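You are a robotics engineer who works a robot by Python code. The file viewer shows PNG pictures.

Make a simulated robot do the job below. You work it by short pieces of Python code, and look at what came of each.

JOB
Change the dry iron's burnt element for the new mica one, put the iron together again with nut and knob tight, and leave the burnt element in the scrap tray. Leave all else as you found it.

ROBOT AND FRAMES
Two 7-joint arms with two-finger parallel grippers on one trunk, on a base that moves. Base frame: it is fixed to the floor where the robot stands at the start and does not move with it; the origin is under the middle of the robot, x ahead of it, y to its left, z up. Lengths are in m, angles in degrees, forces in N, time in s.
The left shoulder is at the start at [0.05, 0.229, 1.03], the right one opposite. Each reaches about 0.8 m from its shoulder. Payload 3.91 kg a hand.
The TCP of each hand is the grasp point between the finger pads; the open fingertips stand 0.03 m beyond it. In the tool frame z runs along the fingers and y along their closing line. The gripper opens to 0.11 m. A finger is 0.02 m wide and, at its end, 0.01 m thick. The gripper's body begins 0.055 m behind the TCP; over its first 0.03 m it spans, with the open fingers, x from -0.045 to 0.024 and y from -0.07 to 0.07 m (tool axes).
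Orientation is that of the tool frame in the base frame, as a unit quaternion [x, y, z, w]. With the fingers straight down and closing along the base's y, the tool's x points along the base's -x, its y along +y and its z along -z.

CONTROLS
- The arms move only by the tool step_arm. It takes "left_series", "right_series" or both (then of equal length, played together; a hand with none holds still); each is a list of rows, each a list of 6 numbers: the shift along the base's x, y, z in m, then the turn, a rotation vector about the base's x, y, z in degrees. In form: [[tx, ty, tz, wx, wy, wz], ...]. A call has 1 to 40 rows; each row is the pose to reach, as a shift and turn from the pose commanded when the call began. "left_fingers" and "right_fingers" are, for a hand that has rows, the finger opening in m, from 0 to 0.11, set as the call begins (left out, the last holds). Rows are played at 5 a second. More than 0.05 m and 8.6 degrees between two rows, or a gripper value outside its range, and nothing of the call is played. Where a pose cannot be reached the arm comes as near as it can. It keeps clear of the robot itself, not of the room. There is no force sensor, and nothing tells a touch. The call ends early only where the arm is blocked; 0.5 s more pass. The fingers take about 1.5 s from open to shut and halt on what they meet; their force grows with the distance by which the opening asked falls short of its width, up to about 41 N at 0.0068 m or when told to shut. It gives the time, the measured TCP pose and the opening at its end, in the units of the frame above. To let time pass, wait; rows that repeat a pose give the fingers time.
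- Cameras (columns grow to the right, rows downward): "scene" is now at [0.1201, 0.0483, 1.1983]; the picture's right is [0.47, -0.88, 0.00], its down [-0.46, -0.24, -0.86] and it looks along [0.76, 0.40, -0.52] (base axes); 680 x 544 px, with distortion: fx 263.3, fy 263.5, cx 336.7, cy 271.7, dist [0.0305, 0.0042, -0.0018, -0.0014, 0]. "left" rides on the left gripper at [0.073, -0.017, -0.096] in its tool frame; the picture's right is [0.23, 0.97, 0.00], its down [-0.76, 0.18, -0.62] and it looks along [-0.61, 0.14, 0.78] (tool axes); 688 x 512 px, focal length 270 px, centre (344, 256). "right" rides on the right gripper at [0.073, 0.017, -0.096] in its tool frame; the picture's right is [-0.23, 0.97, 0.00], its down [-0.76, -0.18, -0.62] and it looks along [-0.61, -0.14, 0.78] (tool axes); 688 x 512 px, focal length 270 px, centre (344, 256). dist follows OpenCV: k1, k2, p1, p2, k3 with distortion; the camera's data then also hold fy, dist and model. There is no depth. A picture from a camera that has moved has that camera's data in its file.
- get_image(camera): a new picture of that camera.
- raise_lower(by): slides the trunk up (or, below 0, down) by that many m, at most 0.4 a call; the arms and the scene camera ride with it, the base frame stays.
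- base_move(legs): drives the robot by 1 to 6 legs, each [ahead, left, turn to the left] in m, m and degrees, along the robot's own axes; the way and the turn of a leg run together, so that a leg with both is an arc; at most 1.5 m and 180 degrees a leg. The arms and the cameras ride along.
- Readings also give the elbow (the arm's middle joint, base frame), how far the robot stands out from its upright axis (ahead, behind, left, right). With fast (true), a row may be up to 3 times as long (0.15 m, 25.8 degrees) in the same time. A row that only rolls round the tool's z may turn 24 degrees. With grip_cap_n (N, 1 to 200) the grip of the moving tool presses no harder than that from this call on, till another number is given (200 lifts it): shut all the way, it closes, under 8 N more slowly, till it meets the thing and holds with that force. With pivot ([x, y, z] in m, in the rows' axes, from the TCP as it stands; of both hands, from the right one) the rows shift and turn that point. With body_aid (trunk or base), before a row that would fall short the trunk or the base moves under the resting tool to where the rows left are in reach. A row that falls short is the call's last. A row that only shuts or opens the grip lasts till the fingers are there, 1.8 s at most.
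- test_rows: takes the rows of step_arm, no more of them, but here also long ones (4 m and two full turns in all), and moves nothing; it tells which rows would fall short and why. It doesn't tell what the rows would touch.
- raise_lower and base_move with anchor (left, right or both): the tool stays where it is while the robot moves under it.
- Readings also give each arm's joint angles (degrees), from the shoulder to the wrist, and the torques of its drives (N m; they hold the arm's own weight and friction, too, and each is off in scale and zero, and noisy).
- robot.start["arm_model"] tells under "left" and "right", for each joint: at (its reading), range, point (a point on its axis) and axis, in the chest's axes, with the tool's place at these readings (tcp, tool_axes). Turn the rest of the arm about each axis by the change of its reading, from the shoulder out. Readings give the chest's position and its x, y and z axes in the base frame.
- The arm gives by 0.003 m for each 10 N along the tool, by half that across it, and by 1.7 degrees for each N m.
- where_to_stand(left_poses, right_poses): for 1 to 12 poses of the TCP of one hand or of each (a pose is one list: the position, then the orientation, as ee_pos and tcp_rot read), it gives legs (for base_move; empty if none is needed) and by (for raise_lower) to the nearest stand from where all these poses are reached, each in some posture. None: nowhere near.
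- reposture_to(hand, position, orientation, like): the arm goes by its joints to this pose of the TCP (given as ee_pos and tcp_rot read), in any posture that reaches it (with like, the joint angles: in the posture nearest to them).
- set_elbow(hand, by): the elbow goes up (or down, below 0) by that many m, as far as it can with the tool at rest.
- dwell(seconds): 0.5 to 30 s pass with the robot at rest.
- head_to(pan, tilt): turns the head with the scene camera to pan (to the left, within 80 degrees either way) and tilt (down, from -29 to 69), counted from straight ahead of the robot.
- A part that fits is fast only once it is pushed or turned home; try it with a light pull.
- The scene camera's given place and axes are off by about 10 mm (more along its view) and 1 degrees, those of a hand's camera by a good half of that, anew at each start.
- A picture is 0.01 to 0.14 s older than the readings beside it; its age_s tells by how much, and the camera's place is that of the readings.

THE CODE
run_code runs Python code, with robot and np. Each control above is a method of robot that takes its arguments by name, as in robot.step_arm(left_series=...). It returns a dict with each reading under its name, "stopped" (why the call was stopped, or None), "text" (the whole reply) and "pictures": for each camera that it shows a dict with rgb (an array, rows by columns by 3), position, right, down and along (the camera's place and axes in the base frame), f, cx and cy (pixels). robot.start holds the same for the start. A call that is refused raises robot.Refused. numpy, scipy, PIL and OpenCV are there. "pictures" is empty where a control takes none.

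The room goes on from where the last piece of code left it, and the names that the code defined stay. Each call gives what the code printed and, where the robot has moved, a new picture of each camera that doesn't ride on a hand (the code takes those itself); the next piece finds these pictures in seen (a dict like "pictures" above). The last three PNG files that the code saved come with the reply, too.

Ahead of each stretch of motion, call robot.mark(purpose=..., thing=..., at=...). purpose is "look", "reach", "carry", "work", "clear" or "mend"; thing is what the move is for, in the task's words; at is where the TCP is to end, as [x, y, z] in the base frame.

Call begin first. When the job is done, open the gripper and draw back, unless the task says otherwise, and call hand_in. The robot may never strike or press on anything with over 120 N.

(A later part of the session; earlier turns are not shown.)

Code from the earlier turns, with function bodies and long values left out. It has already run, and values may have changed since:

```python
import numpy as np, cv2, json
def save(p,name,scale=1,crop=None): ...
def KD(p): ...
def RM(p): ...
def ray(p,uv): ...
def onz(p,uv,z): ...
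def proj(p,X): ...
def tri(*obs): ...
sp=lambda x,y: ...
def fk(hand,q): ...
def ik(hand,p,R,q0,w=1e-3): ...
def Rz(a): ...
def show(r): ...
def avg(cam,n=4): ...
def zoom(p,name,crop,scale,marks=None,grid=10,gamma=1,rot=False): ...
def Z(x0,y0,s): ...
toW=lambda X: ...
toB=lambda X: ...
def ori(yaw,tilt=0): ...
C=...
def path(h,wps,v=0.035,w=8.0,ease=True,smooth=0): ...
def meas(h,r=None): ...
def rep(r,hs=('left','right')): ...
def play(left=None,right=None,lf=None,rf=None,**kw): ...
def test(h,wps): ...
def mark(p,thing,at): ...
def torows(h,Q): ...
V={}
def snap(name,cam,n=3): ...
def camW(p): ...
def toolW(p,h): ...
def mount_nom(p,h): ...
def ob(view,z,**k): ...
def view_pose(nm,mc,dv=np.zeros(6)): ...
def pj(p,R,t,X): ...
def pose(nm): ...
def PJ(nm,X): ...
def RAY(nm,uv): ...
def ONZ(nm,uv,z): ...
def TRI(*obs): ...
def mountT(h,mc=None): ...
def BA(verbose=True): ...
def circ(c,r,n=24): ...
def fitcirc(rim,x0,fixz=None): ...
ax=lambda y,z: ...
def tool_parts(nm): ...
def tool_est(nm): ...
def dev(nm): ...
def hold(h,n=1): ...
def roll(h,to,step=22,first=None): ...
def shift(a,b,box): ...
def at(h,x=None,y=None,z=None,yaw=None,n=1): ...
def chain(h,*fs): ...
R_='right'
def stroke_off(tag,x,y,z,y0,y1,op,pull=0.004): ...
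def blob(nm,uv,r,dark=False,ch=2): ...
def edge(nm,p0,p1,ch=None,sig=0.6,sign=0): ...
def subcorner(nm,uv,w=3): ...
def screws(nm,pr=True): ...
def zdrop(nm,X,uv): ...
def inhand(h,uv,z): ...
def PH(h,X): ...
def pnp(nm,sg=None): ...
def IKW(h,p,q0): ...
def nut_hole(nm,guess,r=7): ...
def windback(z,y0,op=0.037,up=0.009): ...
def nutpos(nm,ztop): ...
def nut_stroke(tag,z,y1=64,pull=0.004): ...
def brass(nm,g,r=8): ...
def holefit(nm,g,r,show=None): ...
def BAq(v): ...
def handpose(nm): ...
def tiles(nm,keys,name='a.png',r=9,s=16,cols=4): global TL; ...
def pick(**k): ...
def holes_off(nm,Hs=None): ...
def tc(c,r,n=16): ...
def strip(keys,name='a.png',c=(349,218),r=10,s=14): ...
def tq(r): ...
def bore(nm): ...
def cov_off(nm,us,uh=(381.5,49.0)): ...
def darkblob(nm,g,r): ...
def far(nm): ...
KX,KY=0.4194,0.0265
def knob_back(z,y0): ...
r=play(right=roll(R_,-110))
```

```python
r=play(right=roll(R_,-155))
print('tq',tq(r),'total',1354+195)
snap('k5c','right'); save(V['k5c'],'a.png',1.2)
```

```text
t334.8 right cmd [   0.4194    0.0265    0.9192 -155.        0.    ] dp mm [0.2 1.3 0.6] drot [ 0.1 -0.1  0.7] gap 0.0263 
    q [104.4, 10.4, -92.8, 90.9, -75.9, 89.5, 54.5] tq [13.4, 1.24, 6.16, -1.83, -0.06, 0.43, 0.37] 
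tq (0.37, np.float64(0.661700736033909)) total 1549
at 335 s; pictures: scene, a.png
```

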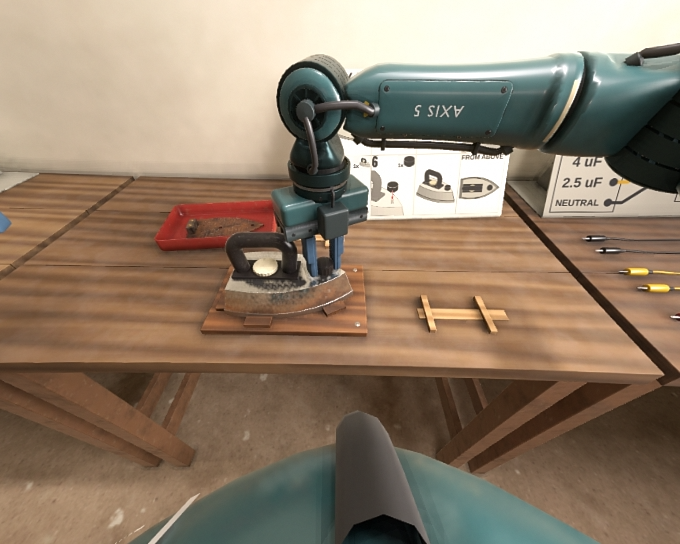

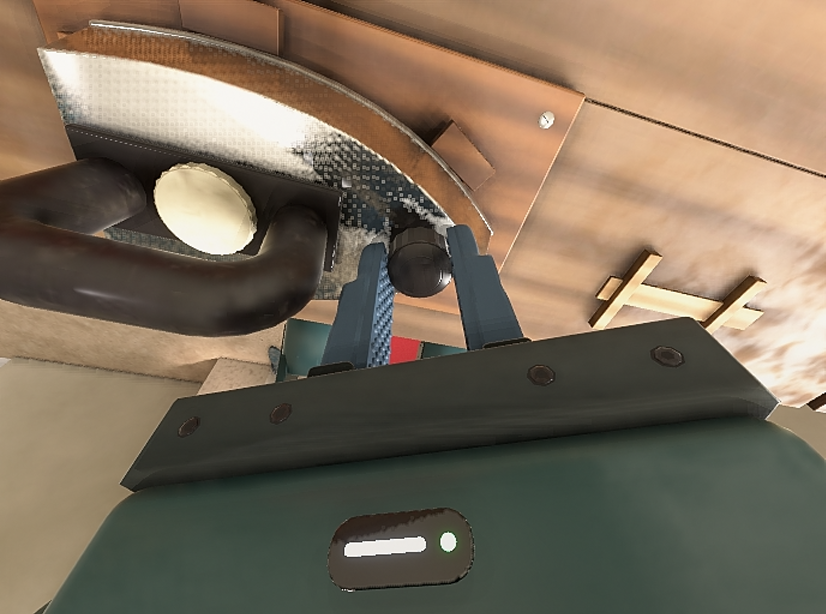

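```python
from PIL import Image
ims=[]
for n in('k5a','k5b','k5c'):
    a=V[n]['rgb'][170:260,305:395].astype(float)/255
    a=np.clip(a,0,1)**0.55
    ims.append(np.array(Image.fromarray((a*255).astype(np.uint8)).resize((450,450),Image.BICUBIC)))
Image.fromarray(np.hstack(ims)).save('a.png')
snap('k5cs','scene'); zoom(V['k5cs'],'b.png',(195,215,375,345),5); zoom(V['S2'],'c.png',(195,215,375,345),5)
```

```text
at 335 s; pictures: a.png, b.png, c.png
```

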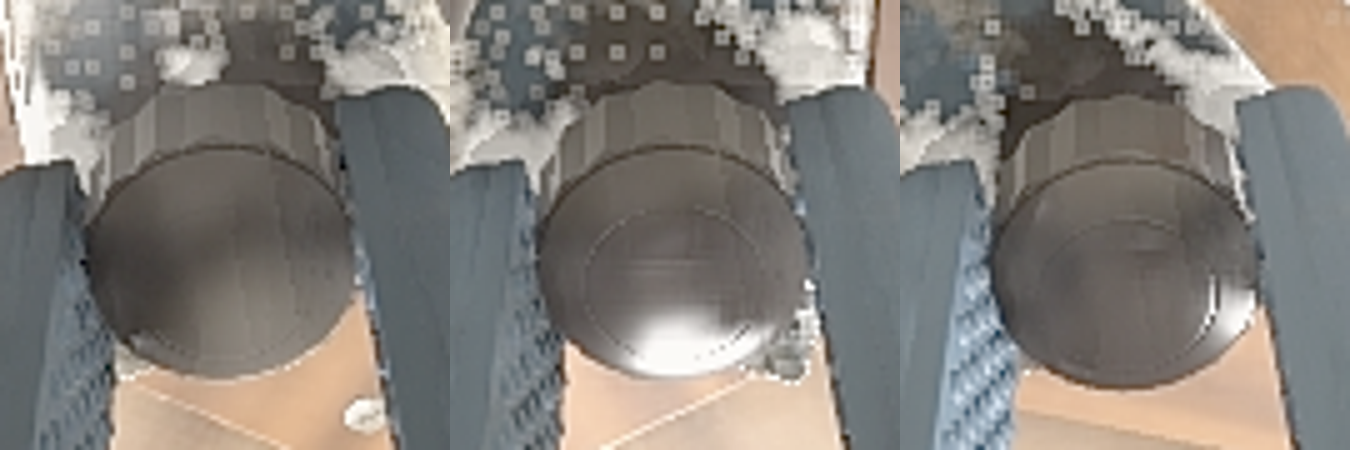

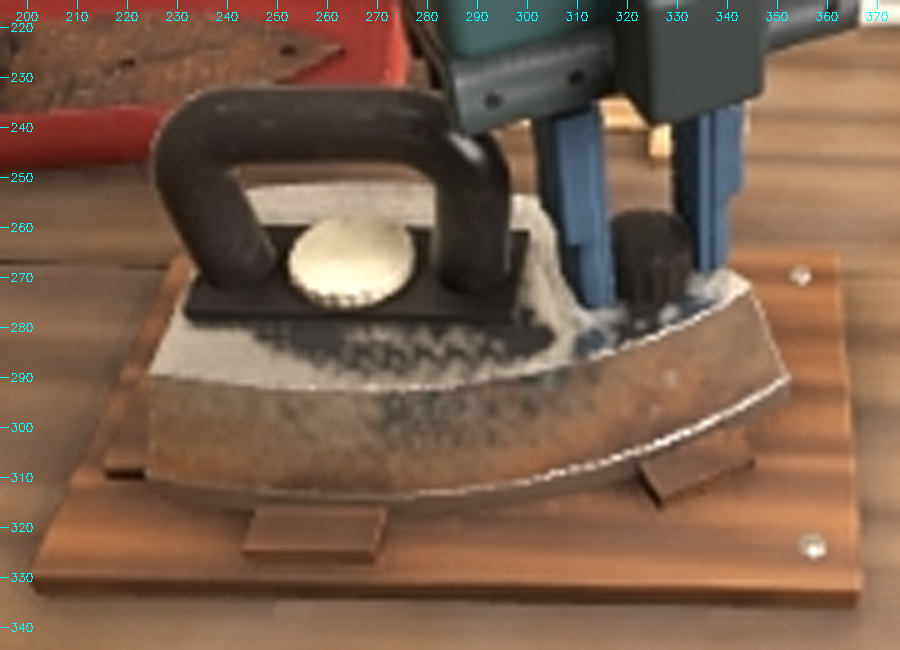

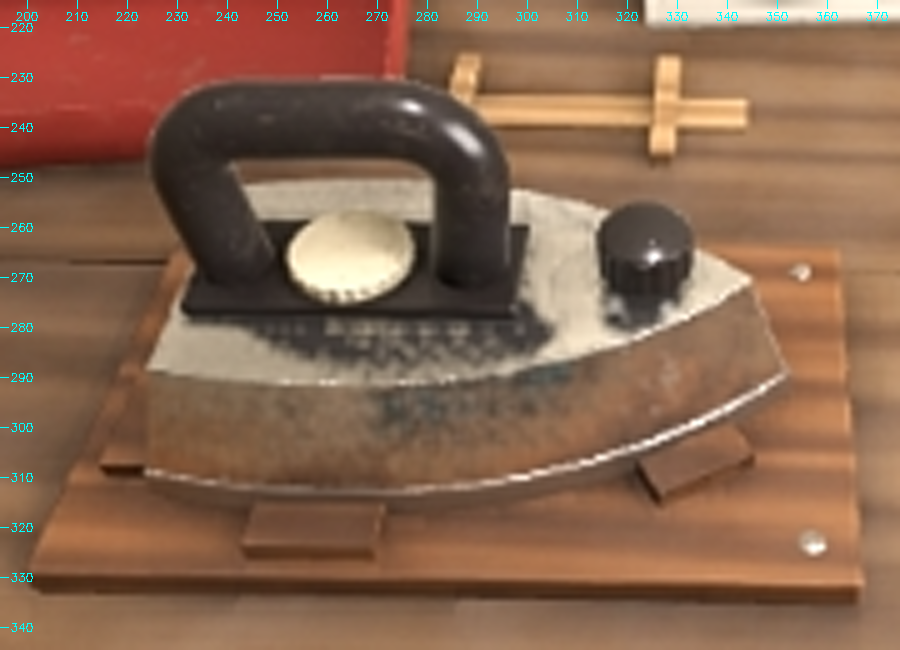

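```python
r=play(right=roll(R_,-179))
print('tq',tq(r),'total',1354+219)
snap('k5d','right'); save(V['k5d'],'a.png',1.2)
if tq(r)[0]>0.33:
    mark('clear','knob',(0.35,-0.25,1.03))
    r=play(right=chain(R_,lambda:hold(R_,2),lambda:path(R_,[(KX,KY,0.995,-179)],v=0.03)),rf=0.036)
    snap('k5e','right'); save(V['k5e'],'b.png',1.2)
    r=play(right=path(R_,[(KX-0.005,KY-0.04,1.02,-170),(0.35,-0.25,1.03,-110)],v=0.04,smooth=1),rf=0.08)
```

```text
t335.7 right cmd [   0.4194    0.0265    0.9192 -179.        0.    ] dp mm [-0.1  0.9  0.6] drot [ 0.  -0.2  0.6] gap 0.0265 
    q [106.6, 10.2, -95.3, 91.0, -73.8, 87.5, 78.0] tq [13.31, 0.45, 6.41, -1.78, 0.04, -0.04, 0.47] 
tq (0.47, np.float64(0.6478519206642497)) total 1573
t337.5 right cmd [   0.4194    0.0265    0.995  -179.        0.    ] dp mm [ 0.4  0.7 -0.7] drot [ 0.1 -0.1  0.1] gap 0.0354 
    q [112.9, 9.1, -90.0, 85.2, -67.8, 95.2, 76.1] tq [13.14, 0.51, 6.46, -2.15, -0.05, 0.12, -0.1] 
t340.0 right cmd [   0.35   -0.25    1.03 -110.      0.  ] dp mm [-0.   1.4 -1.8] drot [ 0.3  0.2 -0.1] gap 0.0801 
    q [117.6, 59.6, -84.2, 115.9, -63.0, 109.4, -8.1] tq [9.06, -3.58, 5.43, -1.85, -0.15, 0.1, -0.01]
at 340 s; pictures: scene, a.png, b.png
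```

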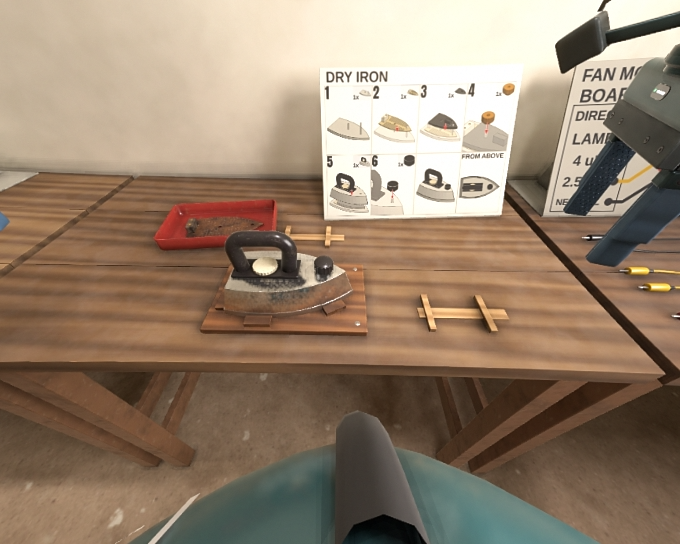

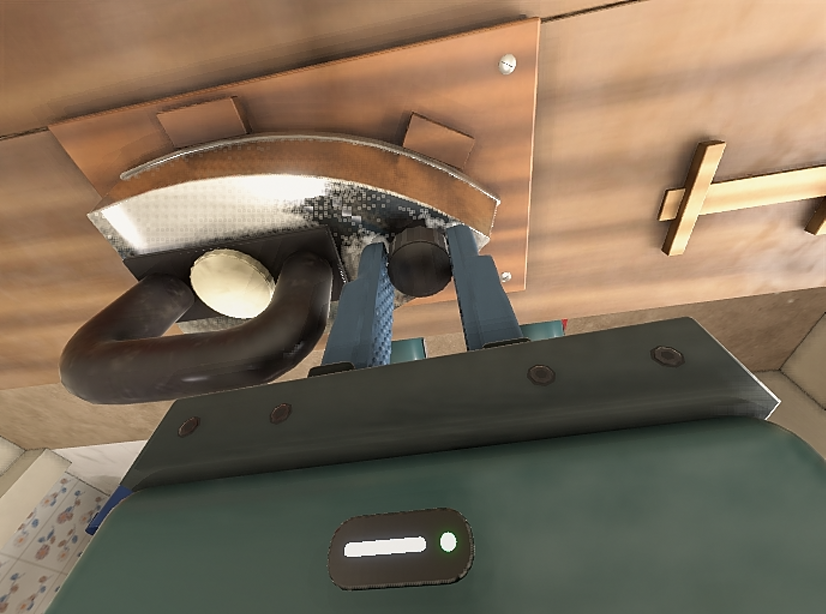

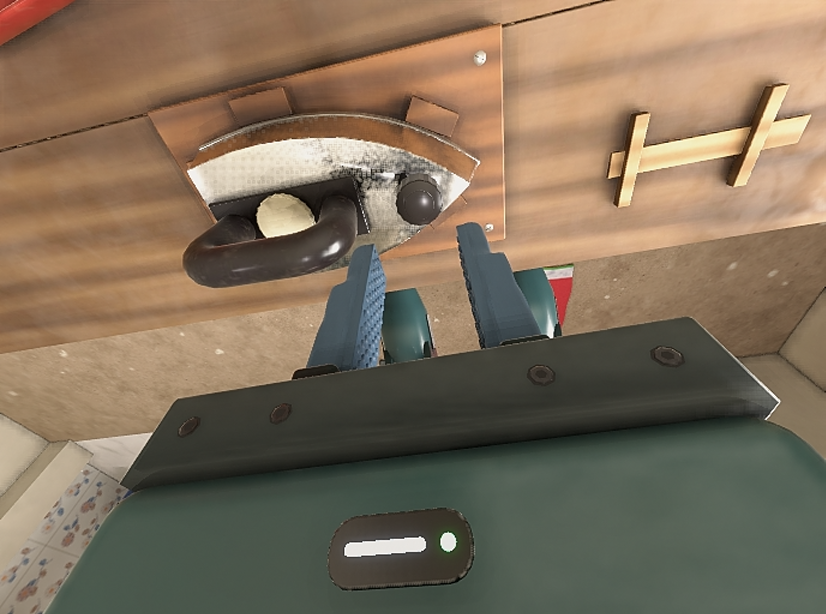

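```python
snap('FIN','scene')
from PIL import Image
def crop(v,b,s):
    a=v['rgb'][b[1]:b[3],b[0]:b[2]]
    return np.array(Image.fromarray(a).resize((a.shape[1]*s,a.shape[0]*s),Image.BICUBIC))
b=(145,185,385,345)
Image.fromarray(np.vstack([crop(V['S2'],b,4),crop(V['FIN'],b,4)])).save('a.png')
Image.fromarray(np.hstack([V['S2']['rgb'],V['FIN']['rgb']])).save('b.png')
for nm,bx in(('board',(200,315,370,340)),('knob',(312,252,336,278)),('handle',(222,228,300,280)),('tray',(150,232,225,255)),('restR',(412,290,512,338)),('card',(330,70,510,210))):
    try: print(nm,shift('S2','FIN',bx))
    except Exception as e: print(nm,'err',e)
```

```text
board [-0.01 -0.06  1.  ]
knob [-0.25  0.3   0.99]
handle [-0.03 -0.02  1.  ]
tray [0.17 0.11 0.87]
restR [-0.14 -0.03  0.94]
card [-0.01 -0.08  1.  ]
at 340 s; pictures: a.png, b.png
```

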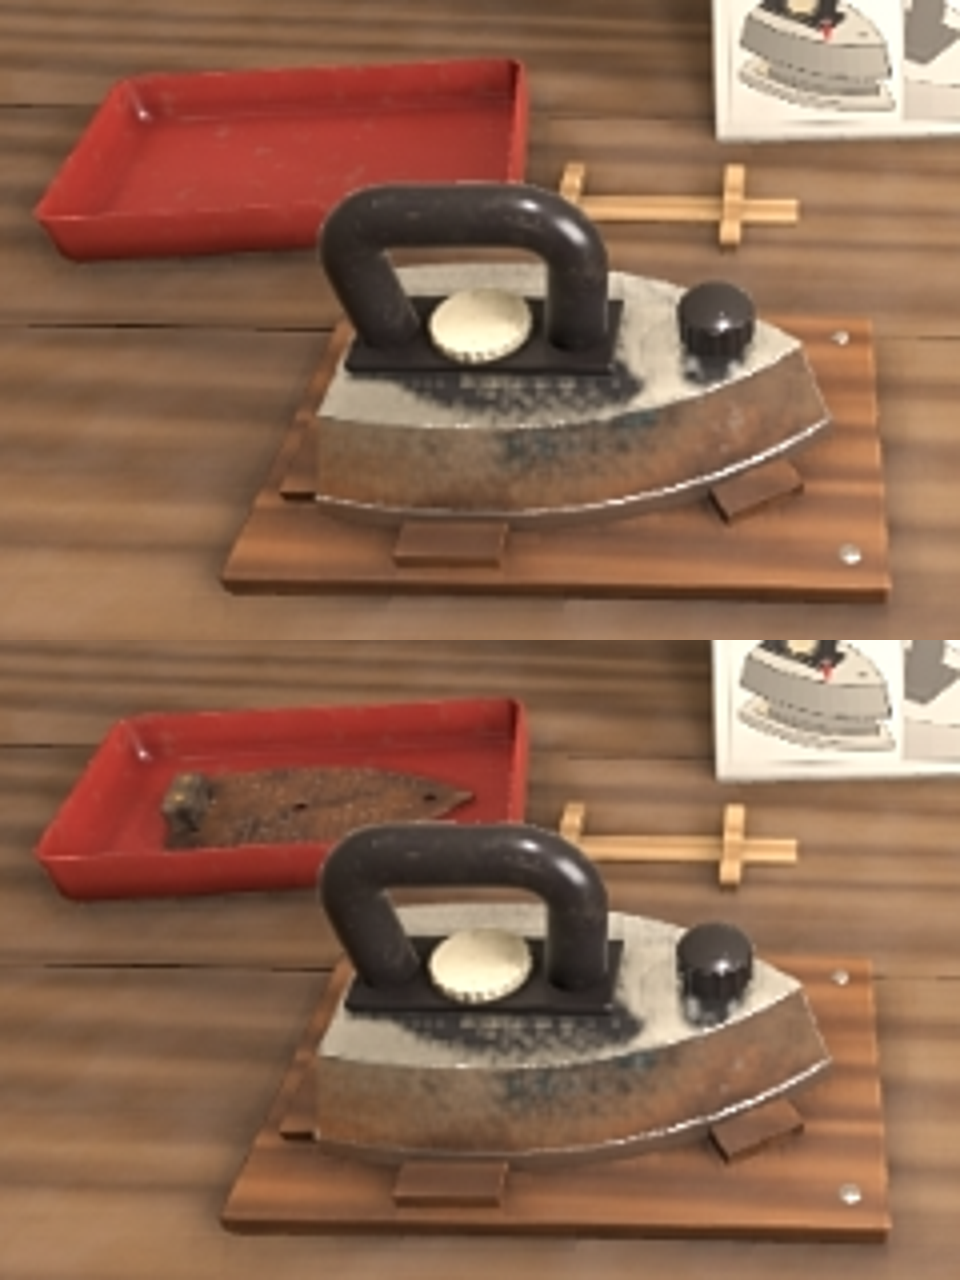

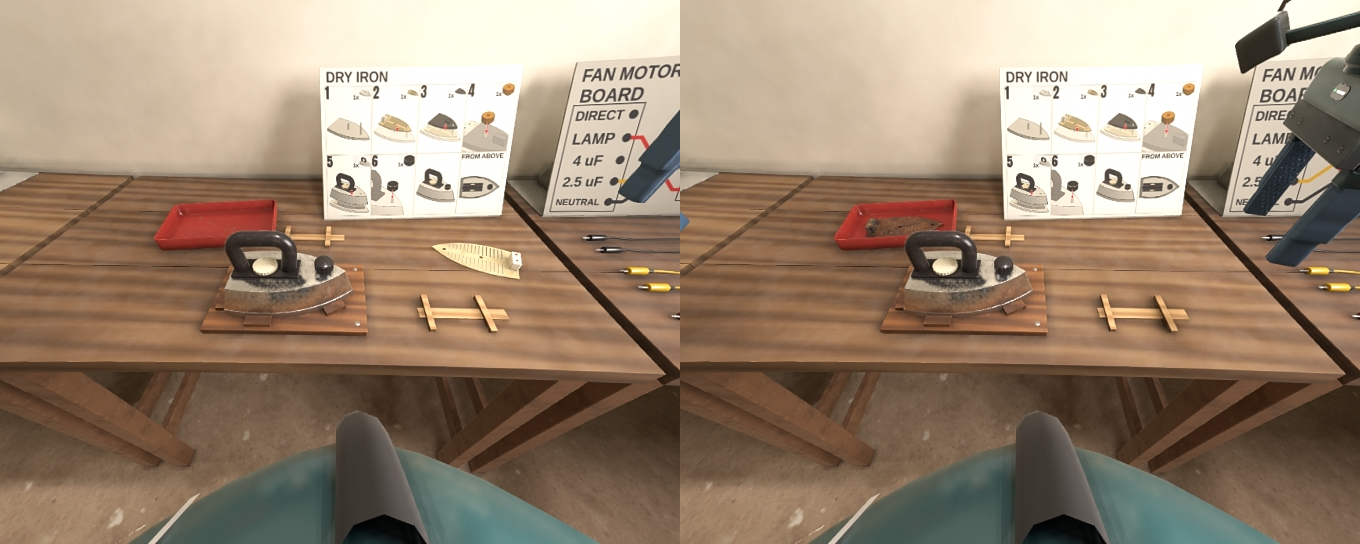

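Request:
hand_in()

```text
Handed in.
```

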